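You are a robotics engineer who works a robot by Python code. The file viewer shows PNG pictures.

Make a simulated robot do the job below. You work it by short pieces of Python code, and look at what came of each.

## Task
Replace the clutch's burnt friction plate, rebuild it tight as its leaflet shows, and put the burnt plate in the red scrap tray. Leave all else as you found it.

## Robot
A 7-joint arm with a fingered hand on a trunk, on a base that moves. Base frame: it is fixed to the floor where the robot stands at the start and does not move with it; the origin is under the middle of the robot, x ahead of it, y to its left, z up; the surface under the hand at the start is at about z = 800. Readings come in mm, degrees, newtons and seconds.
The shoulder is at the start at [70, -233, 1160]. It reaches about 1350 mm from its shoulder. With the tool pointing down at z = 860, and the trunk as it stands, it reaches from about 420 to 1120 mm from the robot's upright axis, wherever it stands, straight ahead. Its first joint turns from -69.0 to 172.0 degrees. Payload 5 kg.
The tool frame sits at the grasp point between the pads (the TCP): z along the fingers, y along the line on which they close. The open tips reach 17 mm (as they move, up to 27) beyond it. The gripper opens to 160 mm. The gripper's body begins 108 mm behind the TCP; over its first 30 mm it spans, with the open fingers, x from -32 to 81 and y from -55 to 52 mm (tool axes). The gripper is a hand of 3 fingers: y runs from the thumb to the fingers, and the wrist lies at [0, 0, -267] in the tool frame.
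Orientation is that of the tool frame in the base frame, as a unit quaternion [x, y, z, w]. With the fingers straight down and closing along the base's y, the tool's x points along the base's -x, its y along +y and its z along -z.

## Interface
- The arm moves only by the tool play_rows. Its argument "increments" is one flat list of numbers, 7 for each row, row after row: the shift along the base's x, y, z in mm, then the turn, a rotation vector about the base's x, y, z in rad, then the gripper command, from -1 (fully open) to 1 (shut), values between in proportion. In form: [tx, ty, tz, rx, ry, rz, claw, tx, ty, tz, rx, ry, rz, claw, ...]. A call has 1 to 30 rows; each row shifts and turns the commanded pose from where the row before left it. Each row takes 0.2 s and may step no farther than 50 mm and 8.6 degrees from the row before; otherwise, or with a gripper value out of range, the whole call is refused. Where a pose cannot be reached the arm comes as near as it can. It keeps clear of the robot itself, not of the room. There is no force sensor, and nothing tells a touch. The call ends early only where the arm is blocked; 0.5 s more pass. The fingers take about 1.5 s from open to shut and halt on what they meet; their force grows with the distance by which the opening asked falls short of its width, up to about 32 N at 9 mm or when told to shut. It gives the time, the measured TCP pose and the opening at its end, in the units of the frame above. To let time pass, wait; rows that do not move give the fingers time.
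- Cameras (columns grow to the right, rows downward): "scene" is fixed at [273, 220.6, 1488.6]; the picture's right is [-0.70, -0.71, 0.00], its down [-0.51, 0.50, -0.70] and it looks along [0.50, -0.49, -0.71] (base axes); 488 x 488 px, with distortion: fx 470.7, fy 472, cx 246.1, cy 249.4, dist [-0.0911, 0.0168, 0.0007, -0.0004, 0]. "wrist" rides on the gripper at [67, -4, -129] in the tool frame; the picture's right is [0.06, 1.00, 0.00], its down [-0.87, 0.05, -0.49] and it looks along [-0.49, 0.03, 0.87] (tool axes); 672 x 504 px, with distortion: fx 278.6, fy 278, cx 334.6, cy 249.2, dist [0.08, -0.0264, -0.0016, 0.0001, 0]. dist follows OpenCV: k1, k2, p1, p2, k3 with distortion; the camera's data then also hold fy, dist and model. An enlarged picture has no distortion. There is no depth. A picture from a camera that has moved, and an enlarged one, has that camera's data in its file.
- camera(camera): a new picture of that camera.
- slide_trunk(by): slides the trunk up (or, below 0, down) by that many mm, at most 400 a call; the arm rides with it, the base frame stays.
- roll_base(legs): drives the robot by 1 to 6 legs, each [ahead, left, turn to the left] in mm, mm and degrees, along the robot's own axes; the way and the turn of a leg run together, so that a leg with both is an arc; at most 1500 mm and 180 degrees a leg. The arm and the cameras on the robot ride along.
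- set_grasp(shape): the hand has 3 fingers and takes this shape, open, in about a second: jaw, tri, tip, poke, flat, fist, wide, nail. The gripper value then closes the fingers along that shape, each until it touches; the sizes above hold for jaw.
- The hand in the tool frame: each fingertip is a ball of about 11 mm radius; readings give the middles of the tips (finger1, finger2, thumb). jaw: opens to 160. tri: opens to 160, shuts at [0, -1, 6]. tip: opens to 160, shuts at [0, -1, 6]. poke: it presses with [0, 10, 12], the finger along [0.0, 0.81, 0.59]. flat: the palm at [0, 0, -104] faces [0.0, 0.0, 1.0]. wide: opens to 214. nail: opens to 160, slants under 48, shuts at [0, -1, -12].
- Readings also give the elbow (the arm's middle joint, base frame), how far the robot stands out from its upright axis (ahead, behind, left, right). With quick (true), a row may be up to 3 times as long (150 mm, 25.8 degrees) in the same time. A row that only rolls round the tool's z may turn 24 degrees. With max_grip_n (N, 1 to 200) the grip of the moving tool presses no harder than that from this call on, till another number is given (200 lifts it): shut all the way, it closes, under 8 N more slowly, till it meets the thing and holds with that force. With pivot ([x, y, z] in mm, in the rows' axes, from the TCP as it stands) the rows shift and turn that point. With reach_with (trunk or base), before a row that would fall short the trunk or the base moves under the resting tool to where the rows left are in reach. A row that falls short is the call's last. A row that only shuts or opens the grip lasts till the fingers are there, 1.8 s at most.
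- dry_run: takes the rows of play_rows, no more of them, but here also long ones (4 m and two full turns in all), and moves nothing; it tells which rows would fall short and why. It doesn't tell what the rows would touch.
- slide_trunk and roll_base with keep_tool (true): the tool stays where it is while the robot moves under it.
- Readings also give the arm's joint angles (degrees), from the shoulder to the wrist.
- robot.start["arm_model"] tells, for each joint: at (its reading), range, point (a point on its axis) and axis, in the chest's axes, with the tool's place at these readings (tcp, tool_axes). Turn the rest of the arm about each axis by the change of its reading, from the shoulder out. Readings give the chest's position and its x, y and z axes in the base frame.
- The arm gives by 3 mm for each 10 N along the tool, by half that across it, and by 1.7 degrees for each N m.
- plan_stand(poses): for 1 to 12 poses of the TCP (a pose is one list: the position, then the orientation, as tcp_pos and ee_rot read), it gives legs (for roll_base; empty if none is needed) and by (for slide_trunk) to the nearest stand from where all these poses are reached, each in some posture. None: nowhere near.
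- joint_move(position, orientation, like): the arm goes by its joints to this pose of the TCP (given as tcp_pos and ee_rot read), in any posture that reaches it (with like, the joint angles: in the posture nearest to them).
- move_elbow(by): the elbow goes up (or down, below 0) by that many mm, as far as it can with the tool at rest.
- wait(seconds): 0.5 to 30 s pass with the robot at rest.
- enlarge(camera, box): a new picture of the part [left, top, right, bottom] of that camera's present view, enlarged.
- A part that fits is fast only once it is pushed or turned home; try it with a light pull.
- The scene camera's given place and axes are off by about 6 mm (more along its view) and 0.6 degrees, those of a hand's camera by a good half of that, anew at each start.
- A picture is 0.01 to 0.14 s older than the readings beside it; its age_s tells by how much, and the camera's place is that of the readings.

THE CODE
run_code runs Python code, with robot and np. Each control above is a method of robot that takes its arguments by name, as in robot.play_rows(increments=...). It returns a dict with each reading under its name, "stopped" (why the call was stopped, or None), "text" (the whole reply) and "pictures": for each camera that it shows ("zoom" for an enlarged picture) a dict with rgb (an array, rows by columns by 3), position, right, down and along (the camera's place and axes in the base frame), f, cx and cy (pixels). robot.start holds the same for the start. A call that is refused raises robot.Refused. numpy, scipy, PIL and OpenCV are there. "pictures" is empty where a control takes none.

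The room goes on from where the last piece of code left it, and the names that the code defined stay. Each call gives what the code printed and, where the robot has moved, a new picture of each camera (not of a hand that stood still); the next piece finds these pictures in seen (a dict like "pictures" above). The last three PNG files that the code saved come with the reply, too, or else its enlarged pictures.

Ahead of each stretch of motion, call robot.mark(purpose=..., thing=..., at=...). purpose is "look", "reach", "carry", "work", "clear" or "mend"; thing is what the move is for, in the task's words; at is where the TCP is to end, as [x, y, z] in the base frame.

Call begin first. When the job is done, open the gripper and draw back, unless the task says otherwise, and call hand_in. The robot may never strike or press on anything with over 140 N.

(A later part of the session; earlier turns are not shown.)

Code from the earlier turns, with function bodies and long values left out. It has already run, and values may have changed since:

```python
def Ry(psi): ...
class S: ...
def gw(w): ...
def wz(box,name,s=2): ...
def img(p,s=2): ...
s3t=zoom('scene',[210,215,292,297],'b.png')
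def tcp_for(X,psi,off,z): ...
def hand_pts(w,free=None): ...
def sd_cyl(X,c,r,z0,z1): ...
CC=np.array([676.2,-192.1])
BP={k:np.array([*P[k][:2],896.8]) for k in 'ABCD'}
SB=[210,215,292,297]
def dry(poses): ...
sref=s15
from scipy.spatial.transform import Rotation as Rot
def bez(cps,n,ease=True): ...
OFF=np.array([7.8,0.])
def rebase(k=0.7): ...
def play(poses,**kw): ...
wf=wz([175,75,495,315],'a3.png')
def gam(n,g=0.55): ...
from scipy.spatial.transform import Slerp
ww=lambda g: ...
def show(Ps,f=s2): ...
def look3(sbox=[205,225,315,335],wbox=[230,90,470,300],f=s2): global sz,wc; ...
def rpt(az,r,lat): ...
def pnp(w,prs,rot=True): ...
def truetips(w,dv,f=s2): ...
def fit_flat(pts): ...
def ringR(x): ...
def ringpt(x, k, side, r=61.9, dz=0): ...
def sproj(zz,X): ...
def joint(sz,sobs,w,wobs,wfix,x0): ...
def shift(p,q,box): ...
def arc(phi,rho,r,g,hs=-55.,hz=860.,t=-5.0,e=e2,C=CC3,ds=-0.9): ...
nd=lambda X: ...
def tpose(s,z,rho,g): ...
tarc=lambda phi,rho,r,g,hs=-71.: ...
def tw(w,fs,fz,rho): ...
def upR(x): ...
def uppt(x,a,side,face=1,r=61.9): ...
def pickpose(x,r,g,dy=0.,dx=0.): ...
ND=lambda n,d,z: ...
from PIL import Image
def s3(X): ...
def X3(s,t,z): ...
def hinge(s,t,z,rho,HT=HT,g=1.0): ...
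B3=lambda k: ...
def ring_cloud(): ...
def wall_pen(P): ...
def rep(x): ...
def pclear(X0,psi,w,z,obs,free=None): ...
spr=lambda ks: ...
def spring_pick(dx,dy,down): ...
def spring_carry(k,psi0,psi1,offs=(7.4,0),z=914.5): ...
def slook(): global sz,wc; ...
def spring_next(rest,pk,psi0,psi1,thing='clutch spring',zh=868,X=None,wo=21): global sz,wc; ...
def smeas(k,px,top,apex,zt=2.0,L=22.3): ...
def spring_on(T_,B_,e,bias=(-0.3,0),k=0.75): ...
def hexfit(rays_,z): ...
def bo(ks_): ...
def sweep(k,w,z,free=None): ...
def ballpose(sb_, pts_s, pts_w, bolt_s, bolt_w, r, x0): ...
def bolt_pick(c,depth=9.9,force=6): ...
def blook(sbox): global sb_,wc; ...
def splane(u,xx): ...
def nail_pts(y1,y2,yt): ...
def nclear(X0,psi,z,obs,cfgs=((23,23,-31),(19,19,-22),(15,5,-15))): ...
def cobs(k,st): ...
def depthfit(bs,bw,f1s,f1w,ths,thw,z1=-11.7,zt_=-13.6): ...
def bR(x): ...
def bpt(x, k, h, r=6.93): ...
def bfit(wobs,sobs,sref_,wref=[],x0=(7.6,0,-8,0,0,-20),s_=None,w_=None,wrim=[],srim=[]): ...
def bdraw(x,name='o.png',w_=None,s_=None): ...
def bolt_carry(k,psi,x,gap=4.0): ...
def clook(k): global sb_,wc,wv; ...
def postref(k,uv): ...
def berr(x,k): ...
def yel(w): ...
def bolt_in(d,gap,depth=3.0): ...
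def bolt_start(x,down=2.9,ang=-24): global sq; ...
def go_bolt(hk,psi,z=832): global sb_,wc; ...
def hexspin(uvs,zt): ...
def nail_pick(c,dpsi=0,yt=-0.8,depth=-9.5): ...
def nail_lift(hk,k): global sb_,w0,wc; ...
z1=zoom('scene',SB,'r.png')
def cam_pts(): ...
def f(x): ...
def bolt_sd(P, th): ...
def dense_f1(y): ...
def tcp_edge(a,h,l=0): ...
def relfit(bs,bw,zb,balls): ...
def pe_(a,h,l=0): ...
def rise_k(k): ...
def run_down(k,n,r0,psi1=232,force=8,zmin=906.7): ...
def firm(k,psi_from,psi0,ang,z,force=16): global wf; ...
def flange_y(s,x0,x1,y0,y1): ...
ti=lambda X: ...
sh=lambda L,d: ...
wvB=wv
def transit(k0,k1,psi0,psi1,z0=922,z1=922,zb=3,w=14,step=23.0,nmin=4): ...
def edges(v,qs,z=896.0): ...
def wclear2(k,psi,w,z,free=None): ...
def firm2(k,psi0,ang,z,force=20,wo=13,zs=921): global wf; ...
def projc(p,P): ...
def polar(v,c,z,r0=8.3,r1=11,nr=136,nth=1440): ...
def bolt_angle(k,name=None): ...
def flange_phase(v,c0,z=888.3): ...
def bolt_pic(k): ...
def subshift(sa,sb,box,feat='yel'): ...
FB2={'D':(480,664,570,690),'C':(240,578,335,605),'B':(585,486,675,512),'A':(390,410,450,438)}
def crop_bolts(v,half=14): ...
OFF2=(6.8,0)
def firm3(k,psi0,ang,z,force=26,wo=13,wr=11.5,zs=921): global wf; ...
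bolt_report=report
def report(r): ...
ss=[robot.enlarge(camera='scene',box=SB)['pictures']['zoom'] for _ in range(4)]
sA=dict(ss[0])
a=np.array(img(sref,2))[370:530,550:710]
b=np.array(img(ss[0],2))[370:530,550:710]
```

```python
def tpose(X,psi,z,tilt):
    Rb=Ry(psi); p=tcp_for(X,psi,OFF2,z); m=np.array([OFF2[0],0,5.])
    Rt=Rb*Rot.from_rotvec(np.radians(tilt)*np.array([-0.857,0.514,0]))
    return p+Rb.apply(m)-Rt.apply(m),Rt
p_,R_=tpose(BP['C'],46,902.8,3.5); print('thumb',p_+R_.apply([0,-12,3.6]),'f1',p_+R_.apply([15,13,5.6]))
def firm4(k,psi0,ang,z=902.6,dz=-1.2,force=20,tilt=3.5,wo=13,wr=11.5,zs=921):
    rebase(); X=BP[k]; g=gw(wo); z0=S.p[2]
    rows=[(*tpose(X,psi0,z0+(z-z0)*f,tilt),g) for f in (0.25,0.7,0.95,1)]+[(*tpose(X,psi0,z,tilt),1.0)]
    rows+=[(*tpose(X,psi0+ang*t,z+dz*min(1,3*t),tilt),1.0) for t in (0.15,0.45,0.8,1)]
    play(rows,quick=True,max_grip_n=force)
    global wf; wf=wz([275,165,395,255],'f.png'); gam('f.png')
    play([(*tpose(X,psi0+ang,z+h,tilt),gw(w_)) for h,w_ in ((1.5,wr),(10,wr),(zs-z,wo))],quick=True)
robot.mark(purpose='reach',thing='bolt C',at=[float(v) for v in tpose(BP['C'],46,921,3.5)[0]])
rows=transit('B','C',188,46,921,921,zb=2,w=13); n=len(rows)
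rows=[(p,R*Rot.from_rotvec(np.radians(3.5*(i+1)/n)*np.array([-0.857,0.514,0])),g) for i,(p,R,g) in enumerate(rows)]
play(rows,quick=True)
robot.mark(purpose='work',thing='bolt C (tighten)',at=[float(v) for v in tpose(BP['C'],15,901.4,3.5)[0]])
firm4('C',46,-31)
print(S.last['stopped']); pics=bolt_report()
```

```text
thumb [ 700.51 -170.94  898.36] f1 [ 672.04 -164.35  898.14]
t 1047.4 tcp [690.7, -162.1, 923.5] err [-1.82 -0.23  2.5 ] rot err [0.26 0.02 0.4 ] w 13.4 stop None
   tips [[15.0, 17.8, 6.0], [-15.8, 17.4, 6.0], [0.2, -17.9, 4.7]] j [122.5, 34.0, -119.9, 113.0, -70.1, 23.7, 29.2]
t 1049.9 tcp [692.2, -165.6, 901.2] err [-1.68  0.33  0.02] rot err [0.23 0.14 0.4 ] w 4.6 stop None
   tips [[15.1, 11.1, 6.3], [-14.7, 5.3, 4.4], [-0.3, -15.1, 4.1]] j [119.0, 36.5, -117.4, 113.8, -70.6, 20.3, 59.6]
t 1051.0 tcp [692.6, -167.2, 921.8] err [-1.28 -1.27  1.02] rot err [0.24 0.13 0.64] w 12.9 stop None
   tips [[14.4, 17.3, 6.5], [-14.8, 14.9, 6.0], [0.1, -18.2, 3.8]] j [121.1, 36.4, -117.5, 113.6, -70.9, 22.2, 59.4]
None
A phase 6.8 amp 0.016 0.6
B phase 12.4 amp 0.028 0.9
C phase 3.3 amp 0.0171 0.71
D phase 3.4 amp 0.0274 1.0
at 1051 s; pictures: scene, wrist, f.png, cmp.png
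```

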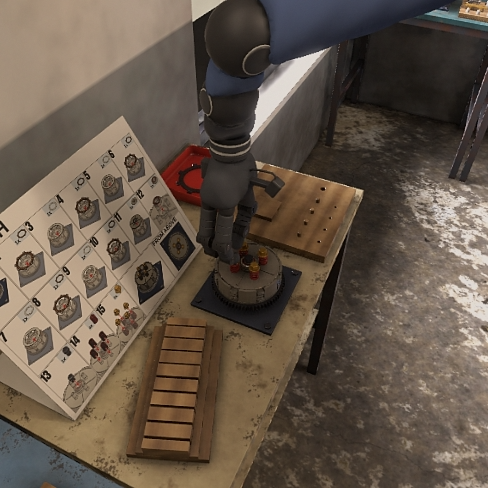

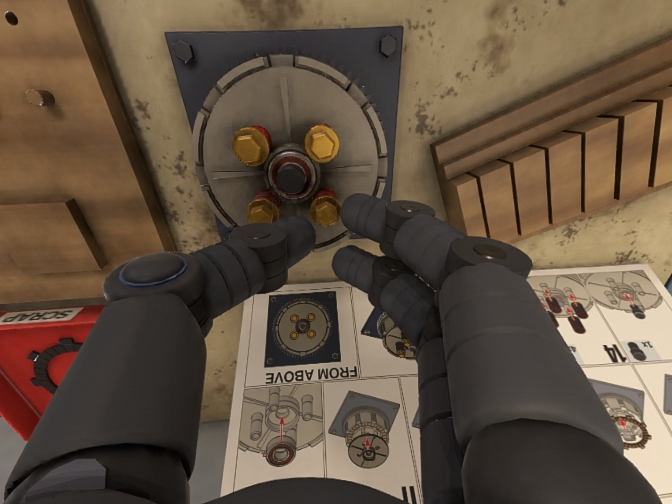

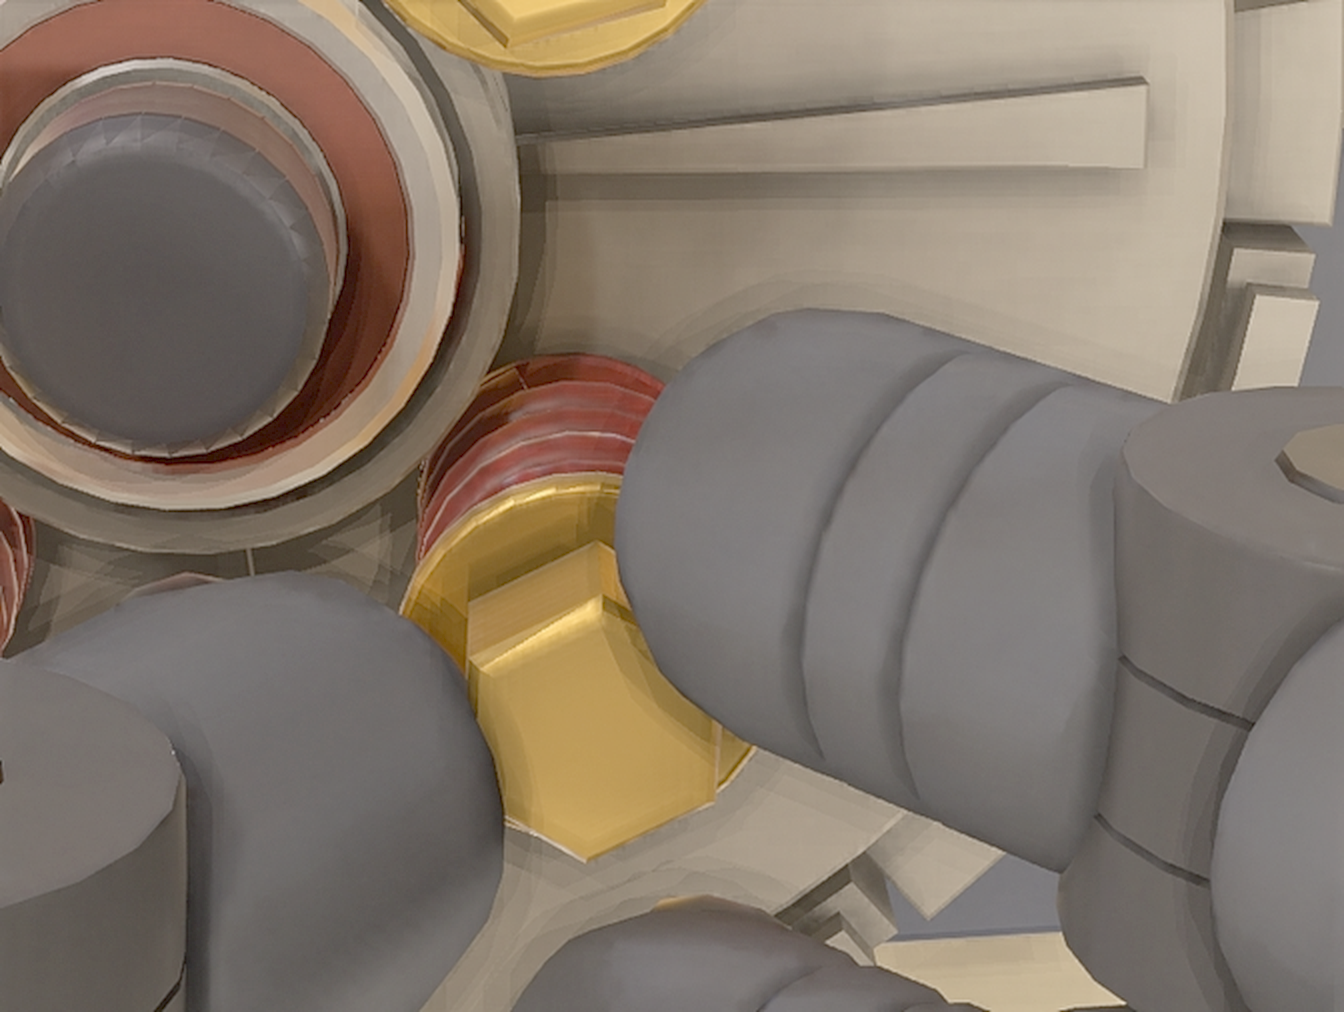

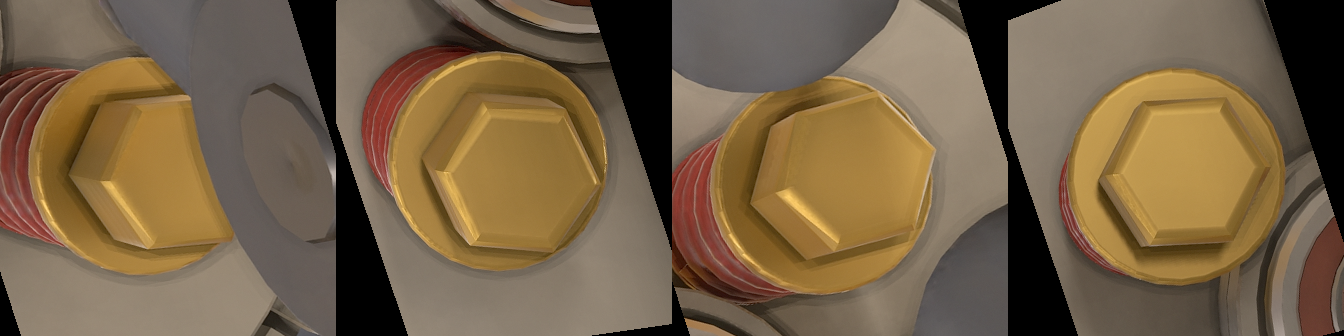

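```python
am=robot.start['arm_model']; print(am['joints'][-1] if 'joints' in am else am)
pB=bolt_pic('B'); im=crop_bolts(pB)[:,336:672]; Image.fromarray((255*(np.clip(im,0,255)/255)**0.7).astype(np.uint8)).resize((1008,1008),Image.LANCZOS).save('h.png')
```

```text
{'at': [-26.86, 146.79, 31.28, 112.09, -58.39, 39.71, 63.28], 'range': [[-66.0, 170.0], [-23.0, 147.0], [-147.0, 147.0], [2.0, 144.0], [-84.0, 84.0], [-115.0, 115.0], [-172.0, 172.0]], 'point': [[65.9, -140.6, 1.3], [65.9, -228.5, 1.7], [129.1, -320.3, 128.1], [310.2, -518.1, 417.9], [626.5, -273.6, 271.1], [680.7, -301.2, 199.2], [681.0, -301.6, 144.2]], 'axis': [[0.0, -1.0, 0.004], [-0.8937, 0.0018, 0.4486], [0.3754, -0.5447, 0.7499], [-0.254, 0.7177, 0.6484], [0.683, -0.3416, 0.6456], [0.4502, 0.8929, -0.0038], [0.0062, -0.0074, -1.0]], 'slides': [False, False, False, False, False, False, False], 'tcp': [682.4, -303.2, -67.5], 'tool_axes': [[-1.0, 0.0005, -0.0062], [0.0006, 1.0, -0.0074], [0.0062, -0.0074, -1.0]]}
at 1051 s; pictures: h.png
```

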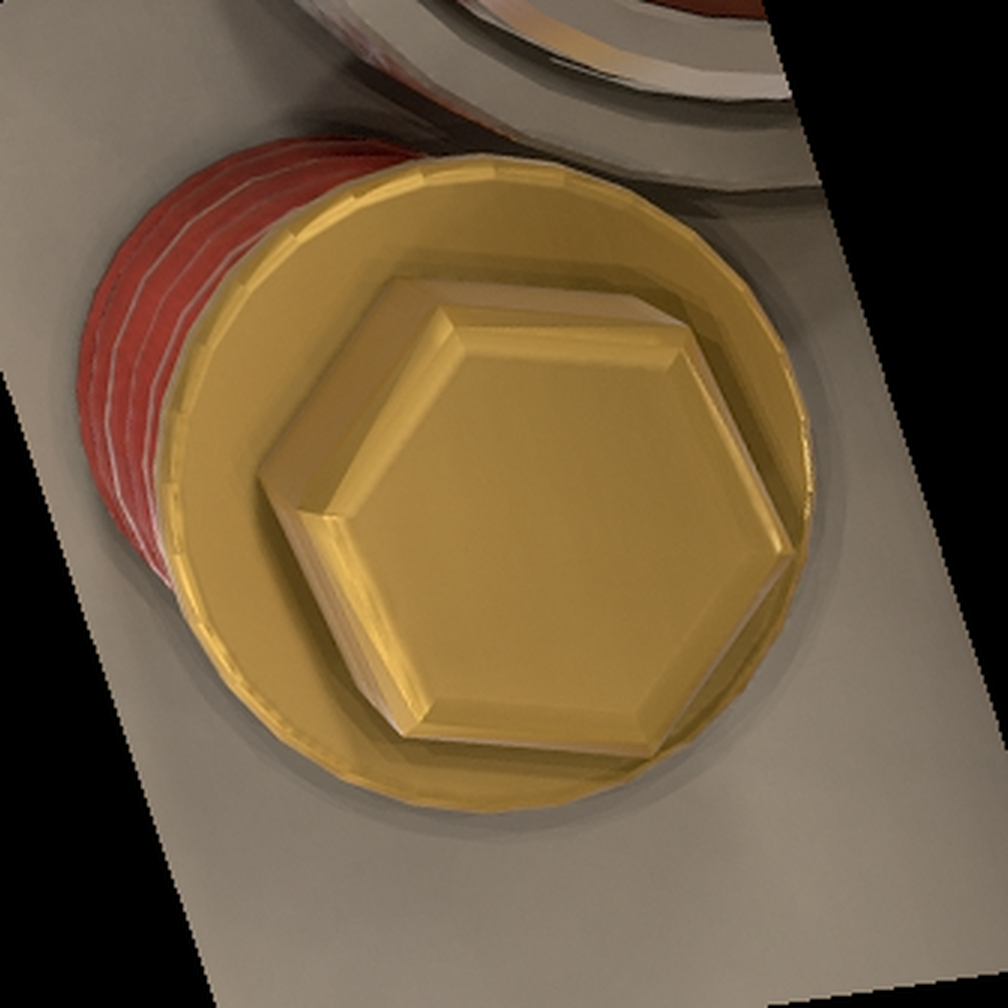

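```python
def wclear3(k,psi,w,z,tilt,free=None):
    p,R=tpose(BP[k],psi,z,tilt);out={}
    for nm,(pts,nail) in hand_pts(w,free).items():
        for kk,X in ((nm,pts),(nm+'n',nail)):
            X=R.apply(X)+p;d={'push':sd_cyl(X,CC,7.9,879,888).min(),'brg':sd_cyl(X,CC,17.5,866,880).min()}
            for j,b in BP.items():
                if j==k: continue
                d[j]=min(sd_cyl(X,b,6.8,889,896.8).min(),sd_cyl(X,b,9.5,887,888.8).min(),sd_cyl(X,b,8.2,866,887).min())
            for j in d:
                if d[j]<2: out[kk+'-'+j]=round(float(d[j]),1)
    return out
for psi in (246,230,206,195,185,179,175):
    print(psi,wclear3('B',psi,5,901.4,3.5,free=5),'|',wclear3('B',psi,11.5,904,3.5),'|',wclear3('B',psi,13,902.6,3.5))
print('C as done',wclear3('C',15,5,901.4,3.5,free=5),wclear3('C',15,11.5,904,3.5))
```

```text
246 {} | {} | {}
230 {} | {} | {}
206 {} | {'thn-D': 1.4} | {'th-D': 1.1, 'thn-D': 0.3}
195 {'th-D': 1.1} | {'th-D': 0.1, 'thn-D': -0.3} | {'th-D': -0.6, 'thn-D': -1.0}
185 {'th-D': 0.7, 'thn-D': 1.7} | {'th-D': -0.3, 'thn-D': -1.6} | {'th-D': -1.8, 'thn-D': -2.3}
179 {'th-D': 0.5, 'thn-push': 1.8, 'thn-D': 0.7} | {'th-D': -0.3, 'thn-push': 1.9, 'thn-D': -2.0} | {'th-D': -1.2, 'thn-D': -2.7}
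175 {'th-D': 0.4, 'thn-push': 0.1, 'thn-D': 0.7} | {'th-D': 0.1, 'thn-push': 0.1, 'thn-D': -1.7} | {'th-push': 1.6, 'th-D': -1.2, 'thn-push': 0.2, 'thn-D': -2.3}
C as done {'th-A': 1.4} {'th-A': 0.5, 'thn-A': 0.1}
at 1051 s; pictures: none, as the robot has not moved
```

```python
robot.mark(purpose='reach',thing='bolt B',at=[float(v) for v in tpose(BP['B'],207,921,3.5)[0]])
rows=transit('C','B',15,207,921,921,zb=2.5,w=13)
rows=[(p,R*Rot.from_rotvec(np.radians(3.5)*np.array([-0.857,0.514,0])),g) for i,(p,R,g) in enumerate(rows)]
play(rows,quick=True)
robot.mark(purpose='work',thing='bolt B (tighten)',at=[float(v) for v in tpose(BP['B'],179,901.4,3.5)[0]])
firm4('B',207,-28,wo=12.5,wr=9.5)
print(S.last['stopped']); pics=bolt_report()
```

```text
t 1053.5 tcp [656.1, -219.8, 921.1] err [-2.08  0.25  0.1 ] rot err [ 0.09 -0.04  0.66] w 13.1 stop None
   tips [[14.4, 17.3, 6.5], [-15.4, 15.6, 6.0], [0.1, -18.2, 3.8]] j [130.2, 38.3, -127.9, 122.9, -65.9, 16.5, -129.1]
t 1056.1 tcp [657.8, -215.1, 902.7] err [-0.38  1.04  1.52] rot err [-0.09  0.08  0.77] w 2.3 stop None
   tips [[15.5, 13.1, 6.5], [-15.5, 1.2, 1.8], [-0.1, -11.1, 4.2]] j [127.1, 37.3, -126.4, 122.1, -67.6, 15.5, -101.1]
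t 1057.2 tcp [656.2, -215.7, 922.3] err [-1.98  0.44  1.52] rot err [0.03 0.07 0.77] w 11.5 stop None
   tips [[14.6, 16.6, 6.2], [-15.6, 14.1, 4.9], [0.0, -16.8, 5.1]] j [128.4, 37.5, -125.6, 121.9, -68.6, 17.3, -101.2]
None
A phase 5.7 amp 0.0209 0.87
B phase 3.5 amp 0.0098 0.51
C phase 2.4 amp 0.0248 0.81
D phase 2.0 amp 0.0206 0.41
at 1057 s; pictures: scene, wrist, f.png, cmp.png
```

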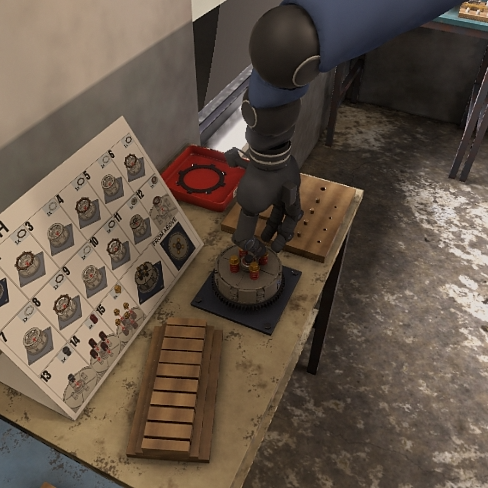

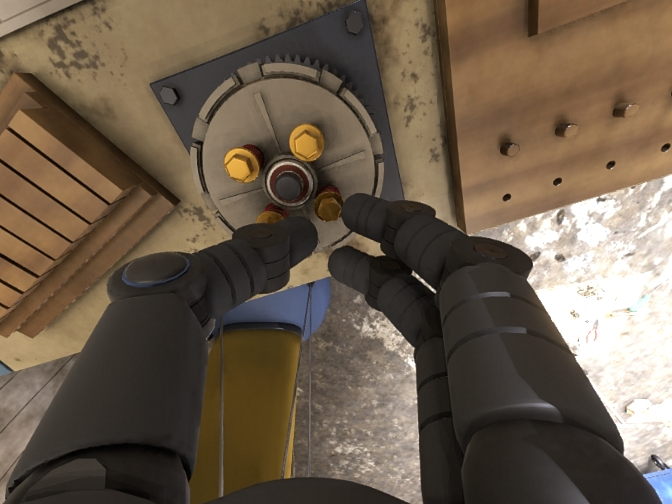

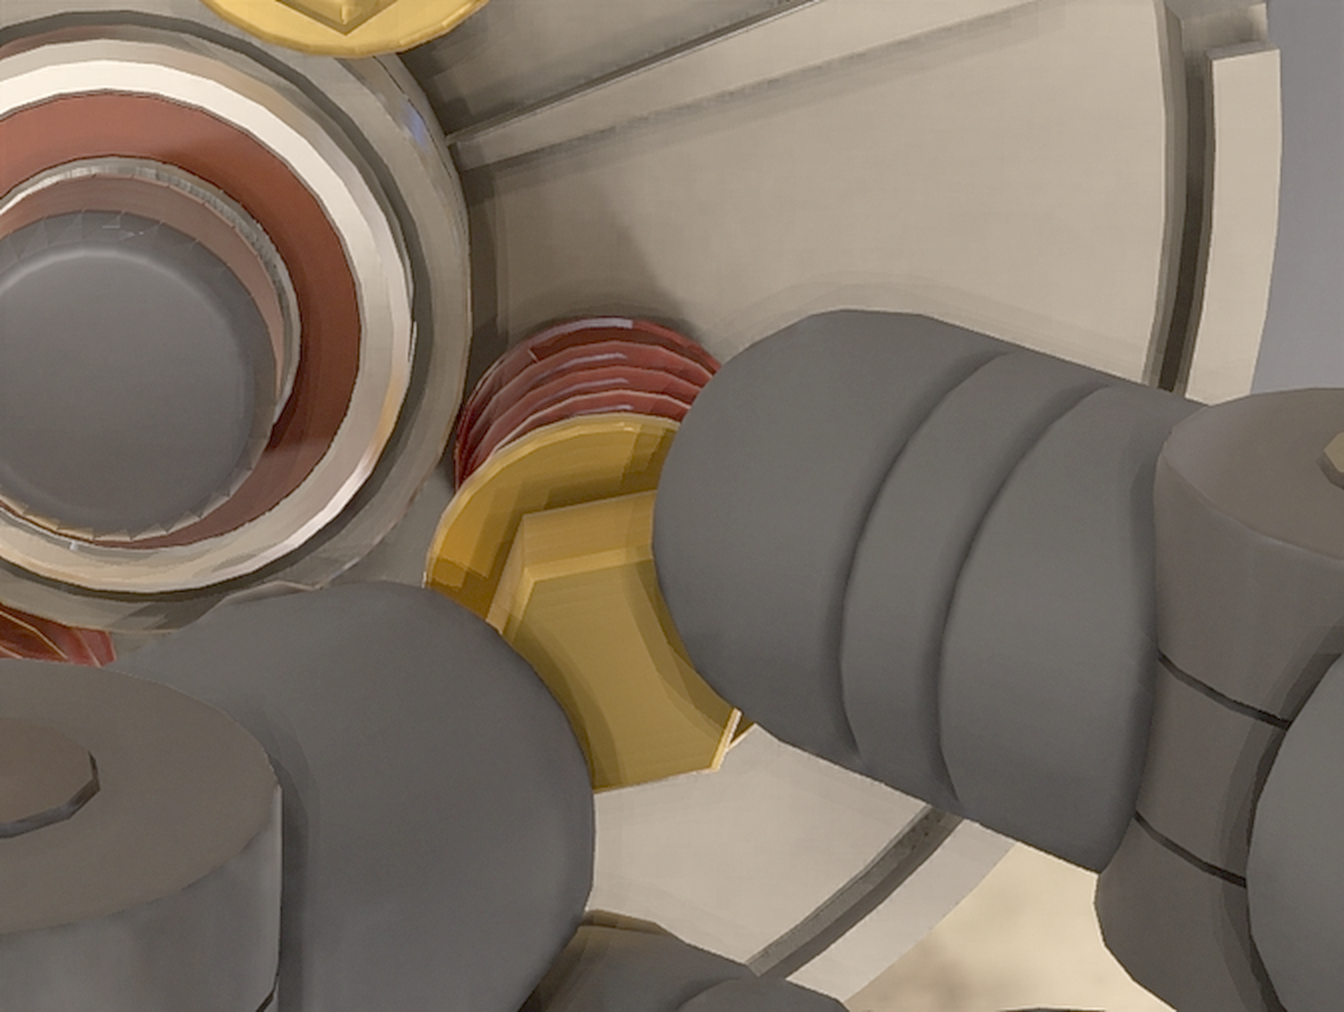

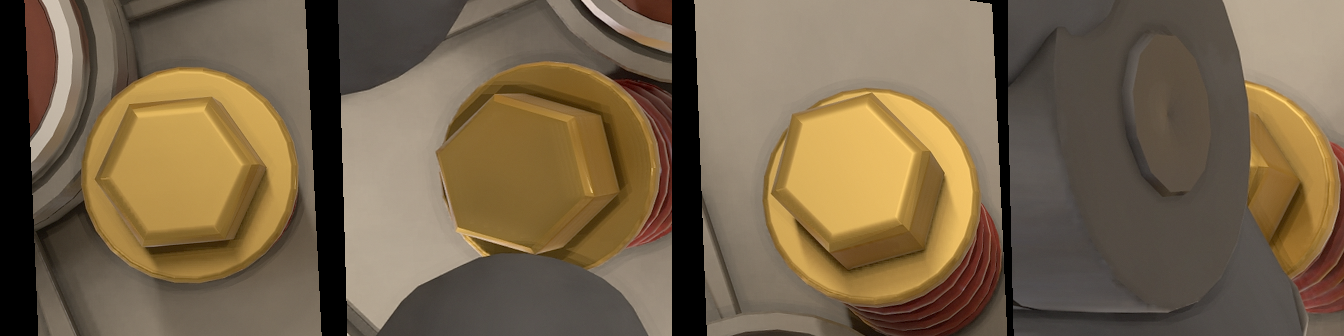

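```python
X=BP['B']; T=3.5
robot.mark(purpose='work',thing='bolt B (tighten)',at=[float(v) for v in tpose(X,215,901.4,T)[0]])
rows=[(*tpose(X,179+(245-179)*t,921,T),gw(13)) for t in (0.17,0.5,0.83,1)]
play(rows,quick=True); rebase(); z0=S.p[2]
rows=[(*tpose(X,245,z0+(902.6-z0)*f,T),gw(13)) for f in (0.25,0.7,0.95,1)]+[(*tpose(X,245,902.6,T),1.0)]
rows+=[(*tpose(X,245-27*t,902.6-1.2*min(1,3*t),T),1.0) for t in (0.15,0.45,0.8,1)]
play(rows,quick=True,max_grip_n=20)
wf=wz([295,185,375,245],'f.png'); gam('f.png')
```

```text
t 1058.5 tcp [661.1, -222.1, 921.2] err [-0.86  0.61  0.42] rot err [0.   0.32 0.51] w 13.2 stop None
   tips [[14.6, 16.6, 6.2], [-14.9, 18.0, 5.3], [0.2, -17.6, 5.3]] j [131.5, 39.1, -129.9, 122.6, -63.0, 17.1, -168.1]
t 1061.0 tcp [656.6, -221.2, 901.6] err [-2.89 -0.61  0.42] rot err [-0.08  0.03  0.79] w 2.7 stop None
   tips [[15.3, 13.0, 6.2], [-14.7, 0.6, 2.2], [-0.3, -12.3, 3.7]] j [126.4, 39.8, -125.4, 123.0, -67.4, 13.6, -140.7]
at 1061 s; pictures: scene, wrist, f.png
```

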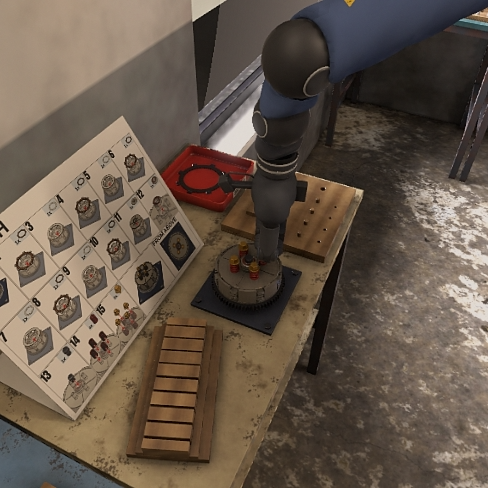

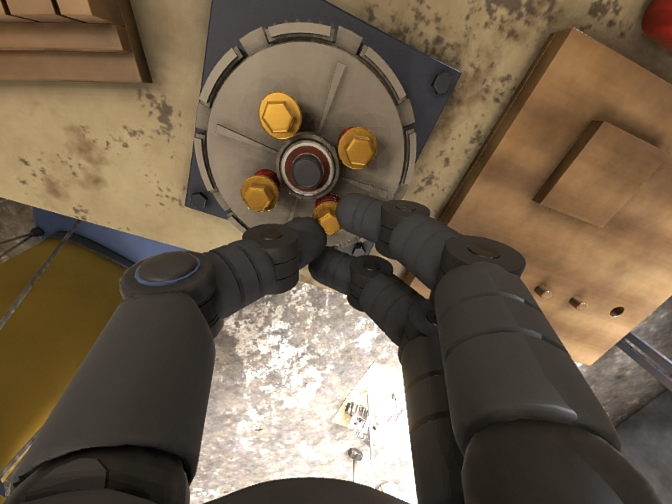

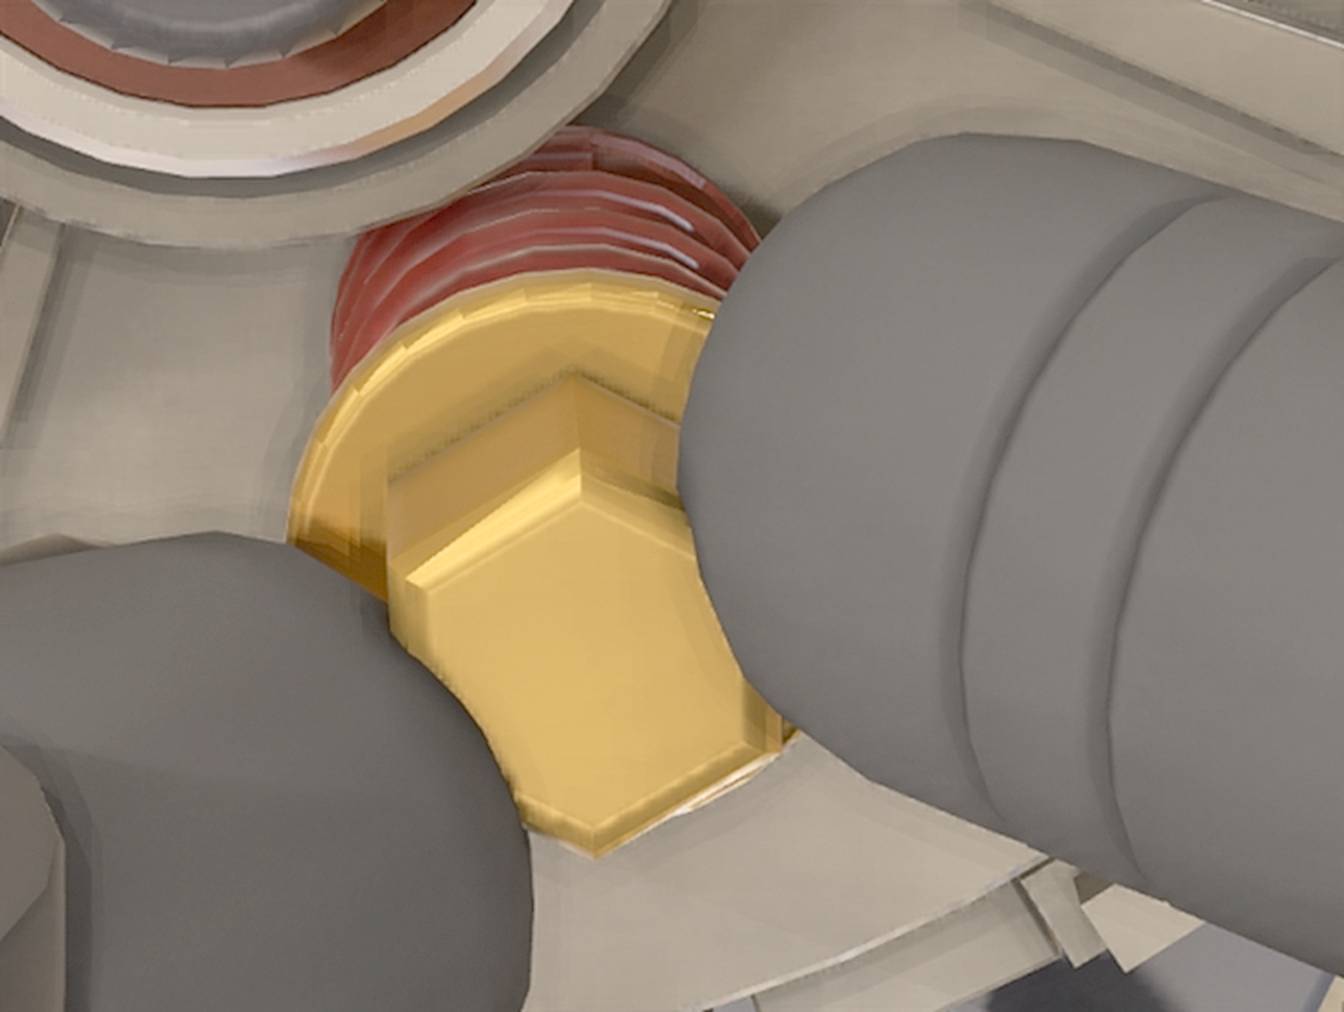

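```python
print(edges(wf,[(389,565),(580,452),(597,860),(782,752)]), 'fingers at',(218-30.6)%60)
```

```text
(array([43.2, 43.9, 43.8]), np.float64(43.6430201237408)) fingers at 7.400000000000006
at 1061 s; pictures: none, as the robot has not moved
```

```python
goal=np.array([590,-290,1060.])
robot.mark(purpose='clear',thing='clutch',at=[float(v) for v in goal])
rows=[(*tpose(X,218,902.6+h,T),gw(w_)) for h,w_ in ((1.5,12),(9,13),(26,14))]
p0,Rs,g0_=rows[-1]; sl=Slerp([0,1],Rot.concatenate([Rs,Ry(200)]))
pts=bez([p0,p0+[0,0,70],goal],6)
for i,p in enumerate(pts):
    t=(i+1)/len(pts); rows.append((p,sl(t),g0_+(-1-g0_)*np.clip((t-0.15)/0.7,0,1)))
rows.append((goal,Ry(200),-1.0))
print(np.round([r[0] for r in rows]))
dry(rows)
```

```text
[[ 659. -221.  904.]
 [ 659. -221.  911.]
 [ 659. -221.  928.]
 [ 659. -221.  944.]
 [ 654. -226.  968.]
 [ 642. -238.  996.]
 [ 624. -256. 1024.]
 [ 605. -275. 1046.]
 [ 590. -290. 1060.]
 [ 590. -290. 1060.]]
every row is in reach
fingertips at the last pose, as now bent (base frame): [[608.0, -298.0, 1055.0], [575.0, -296.0, 1059.0], [584.0, -279.0, 1057.0]]
at 1061 s; pictures: scene, wrist
```

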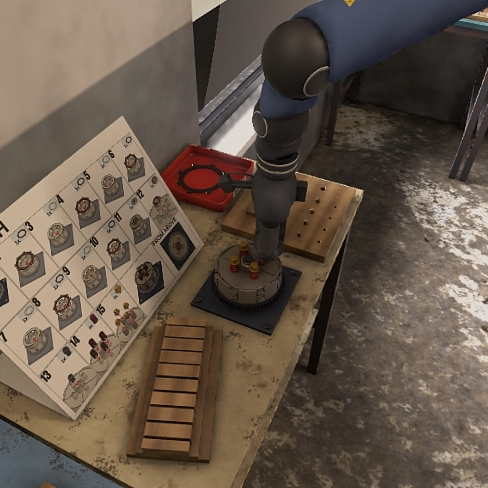

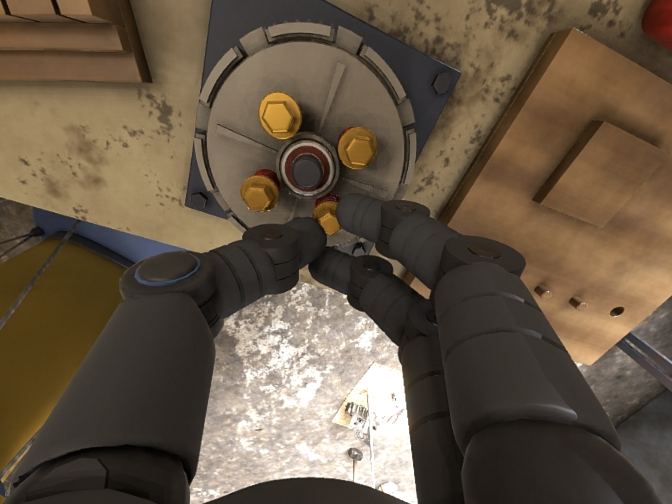

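```python
pics=bolt_report()
```

```text
A phase 5.6 amp 0.03 0.93
B phase 0.3 amp 0.0136 0.33
C phase 1.8 amp 0.023 0.93
D phase 3.6 amp 0.0225 0.76
at 1061 s; pictures: cmp.png
```

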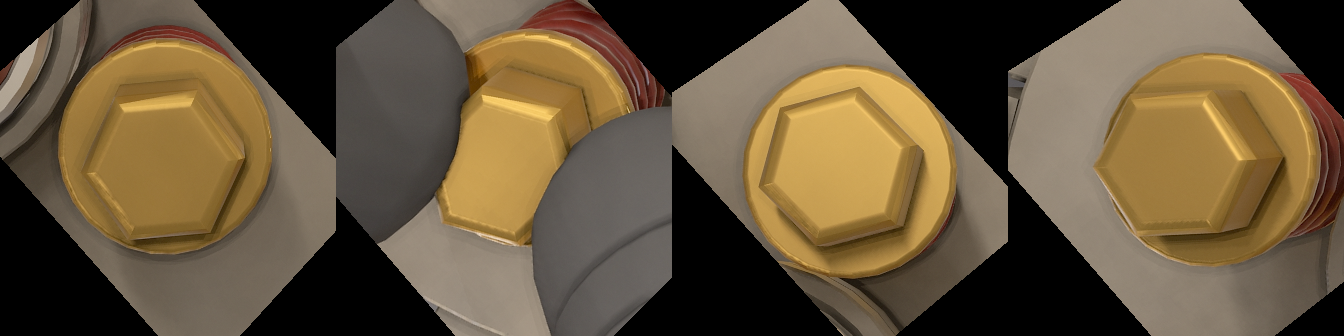

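```python
robot.mark(purpose='clear',thing='clutch',at=[float(v) for v in goal])
play(rows,quick=True)
def avg(box,n=3):
    ss=[robot.enlarge(camera='scene',box=box)['pictures']['zoom'] for _ in range(n)]
    s=dict(ss[0]); s['rgb']=np.mean([q['rgb'].astype(float) for q in ss],0).round().astype(np.uint8); return s
sF=avg(SB)
Image.fromarray(np.hstack([np.array(img(z1,2)),np.array(img(sF,2))])).save('h.png'); gam('h.png')
for k in 'ABCD': print(k,subshift(z1,sF,FB2[k]),subshift(z1,sF,FB2[k],'g'))
print('basket',subshift(z1,sF,(325,880,570,930),'g'))
```

```text
t 1063.5 tcp [588.6, -287.2, 1060.0] err [-1.4  2.8  0. ] rot err [-0.02  0.11  0.62] w 128.8 stop None
   tips [[14.5, 80.0, 7.3], [-15.8, 80.9, 7.4], [0.0, -81.1, 4.9]] j [145.1, 47.6, -126.2, 125.8, -76.5, 32.2, -130.1]
A (np.float64(3.217), np.float64(2.709), np.float64(0.526)) (np.float64(-0.116), np.float64(0.009), np.float64(0.245))
B (np.float64(-1.205), np.float64(0.145), np.float64(0.784)) (np.float64(0.642), np.float64(-0.026), np.float64(0.556))
C (np.float64(0.142), np.float64(0.488), np.float64(0.153)) (np.float64(-0.486), np.float64(0.215), np.float64(0.832))
D (np.float64(1.014), np.float64(0.642), np.float64(0.47)) (np.float64(-0.018), np.float64(0.548), np.float64(0.269))
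basket (np.float64(-0.03), np.float64(0.008), np.float64(0.941))
at 1064 s; pictures: scene, wrist, h.png
```

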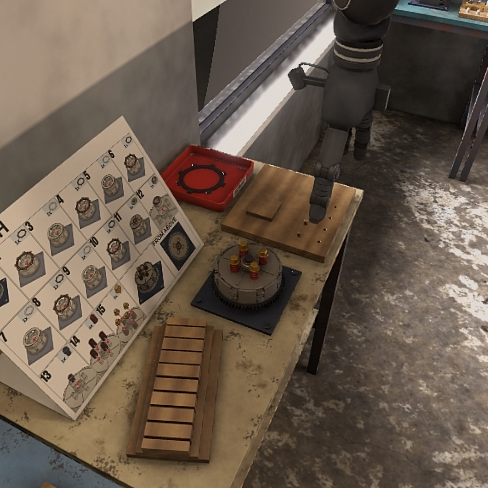

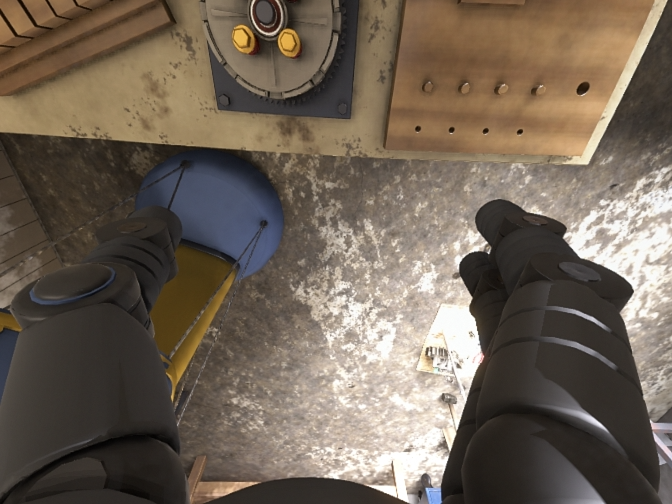

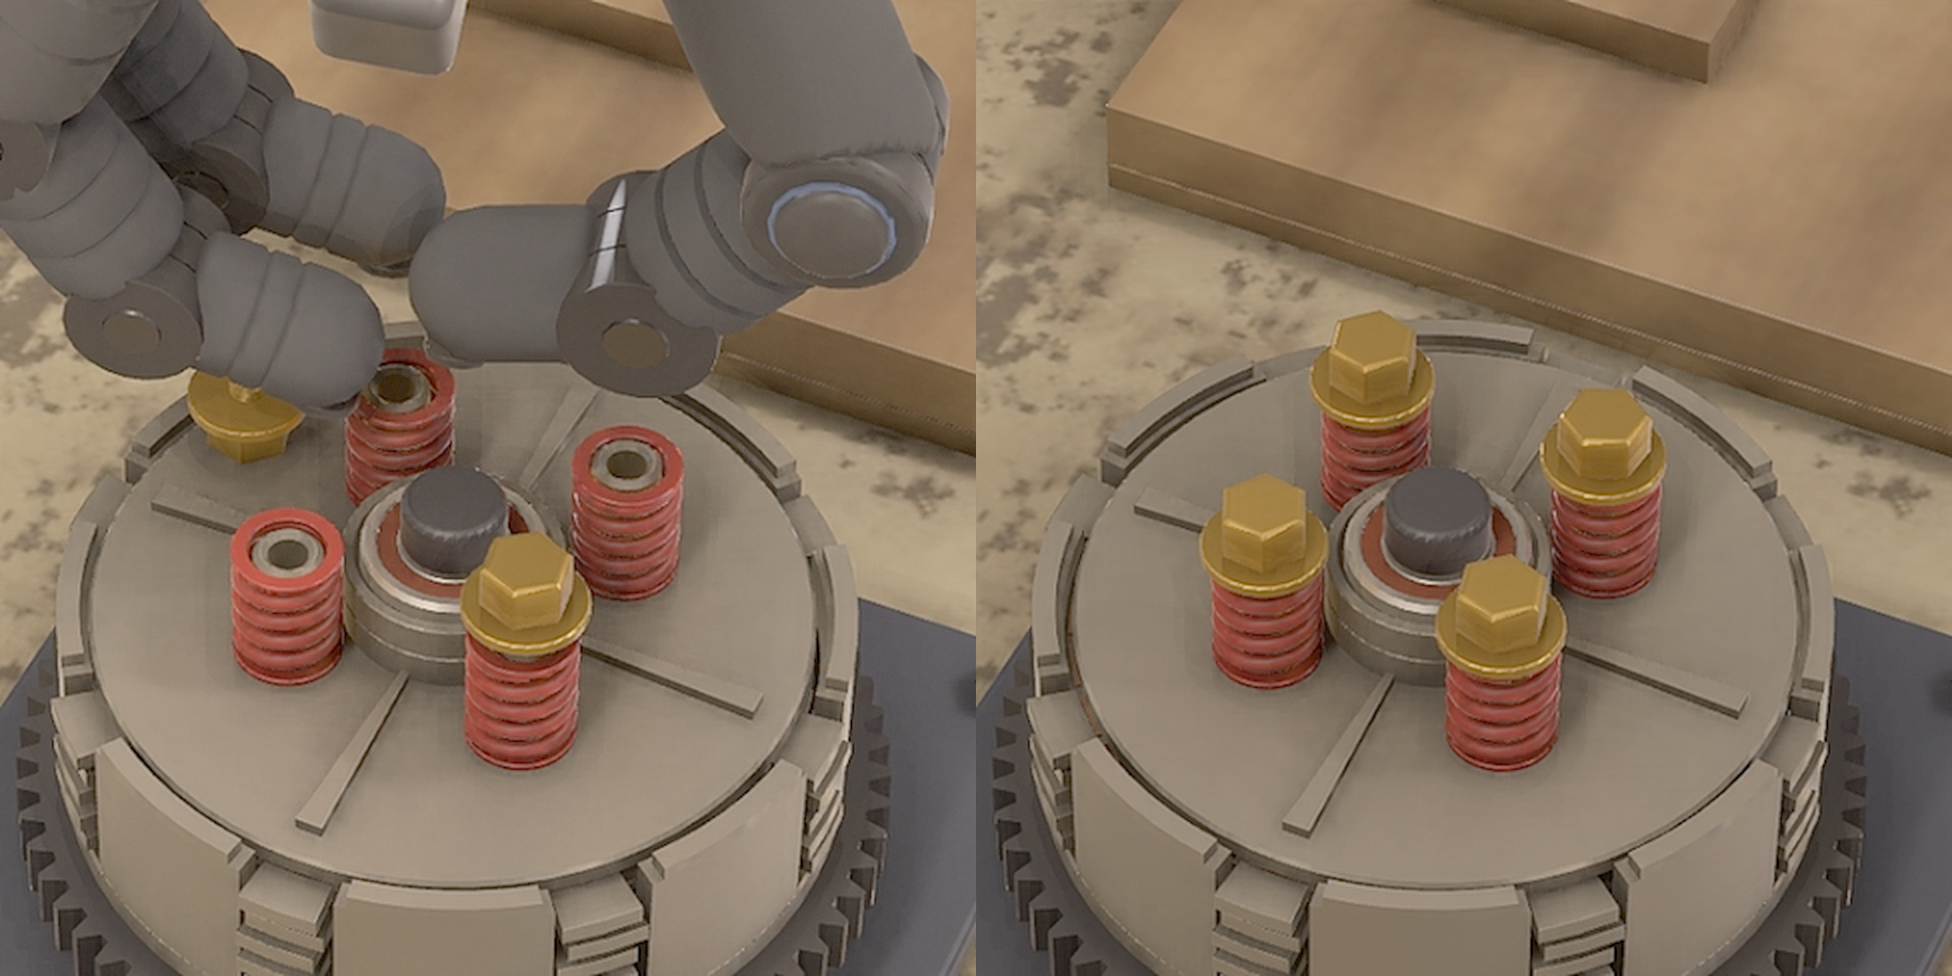

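```python
for k in 'ABCD':
    print(k,'s3t',subshift(s3t,sF,FB2[k]) if k in 'CD' else None,'sref',subshift(sref,sF,FB2[k]) if k!='D' else None)
st=robot.start['pictures']['scene']['rgb']; nw=robot.camera(camera='scene')['pictures']['scene']['rgb']
Image.fromarray(np.hstack([st,nw])).resize((1952,976),Image.LANCZOS).save('h.png'); gam('h.png')
a=robot.enlarge(camera='scene',box=[155,130,265,240])['pictures']['zoom']; b=robot.enlarge(camera='scene',box=[188,225,304,341])['pictures']['zoom']
Image.fromarray(np.hstack([np.array(img(a,2)),np.array(img(b,2))])).save('g.png'); gam('g.png')
pB=bolt_pic('B'); pD=bolt_pic('D')
im=np.hstack([crop_bolts(pB)[:,336:672],crop_bolts(pD)[:,1008:]]); Image.fromarray((255*(np.clip(im,0,255)/255)**0.7).astype(np.uint8)).save('cmp.png')
```

```text
A s3t None sref (np.float64(-0.043), np.float64(0.049), np.float64(0.989))
B s3t None sref (np.float64(0.03), np.float64(-0.021), np.float64(0.977))
C s3t (np.float64(-0.011), np.float64(-0.034), np.float64(0.985)) sref (np.float64(0.021), np.float64(-0.039), np.float64(0.984))
D s3t (np.float64(-0.046), np.float64(-0.015), np.float64(0.986)) sref None
at 1064 s; pictures: h.png, g.png, cmp.png
```

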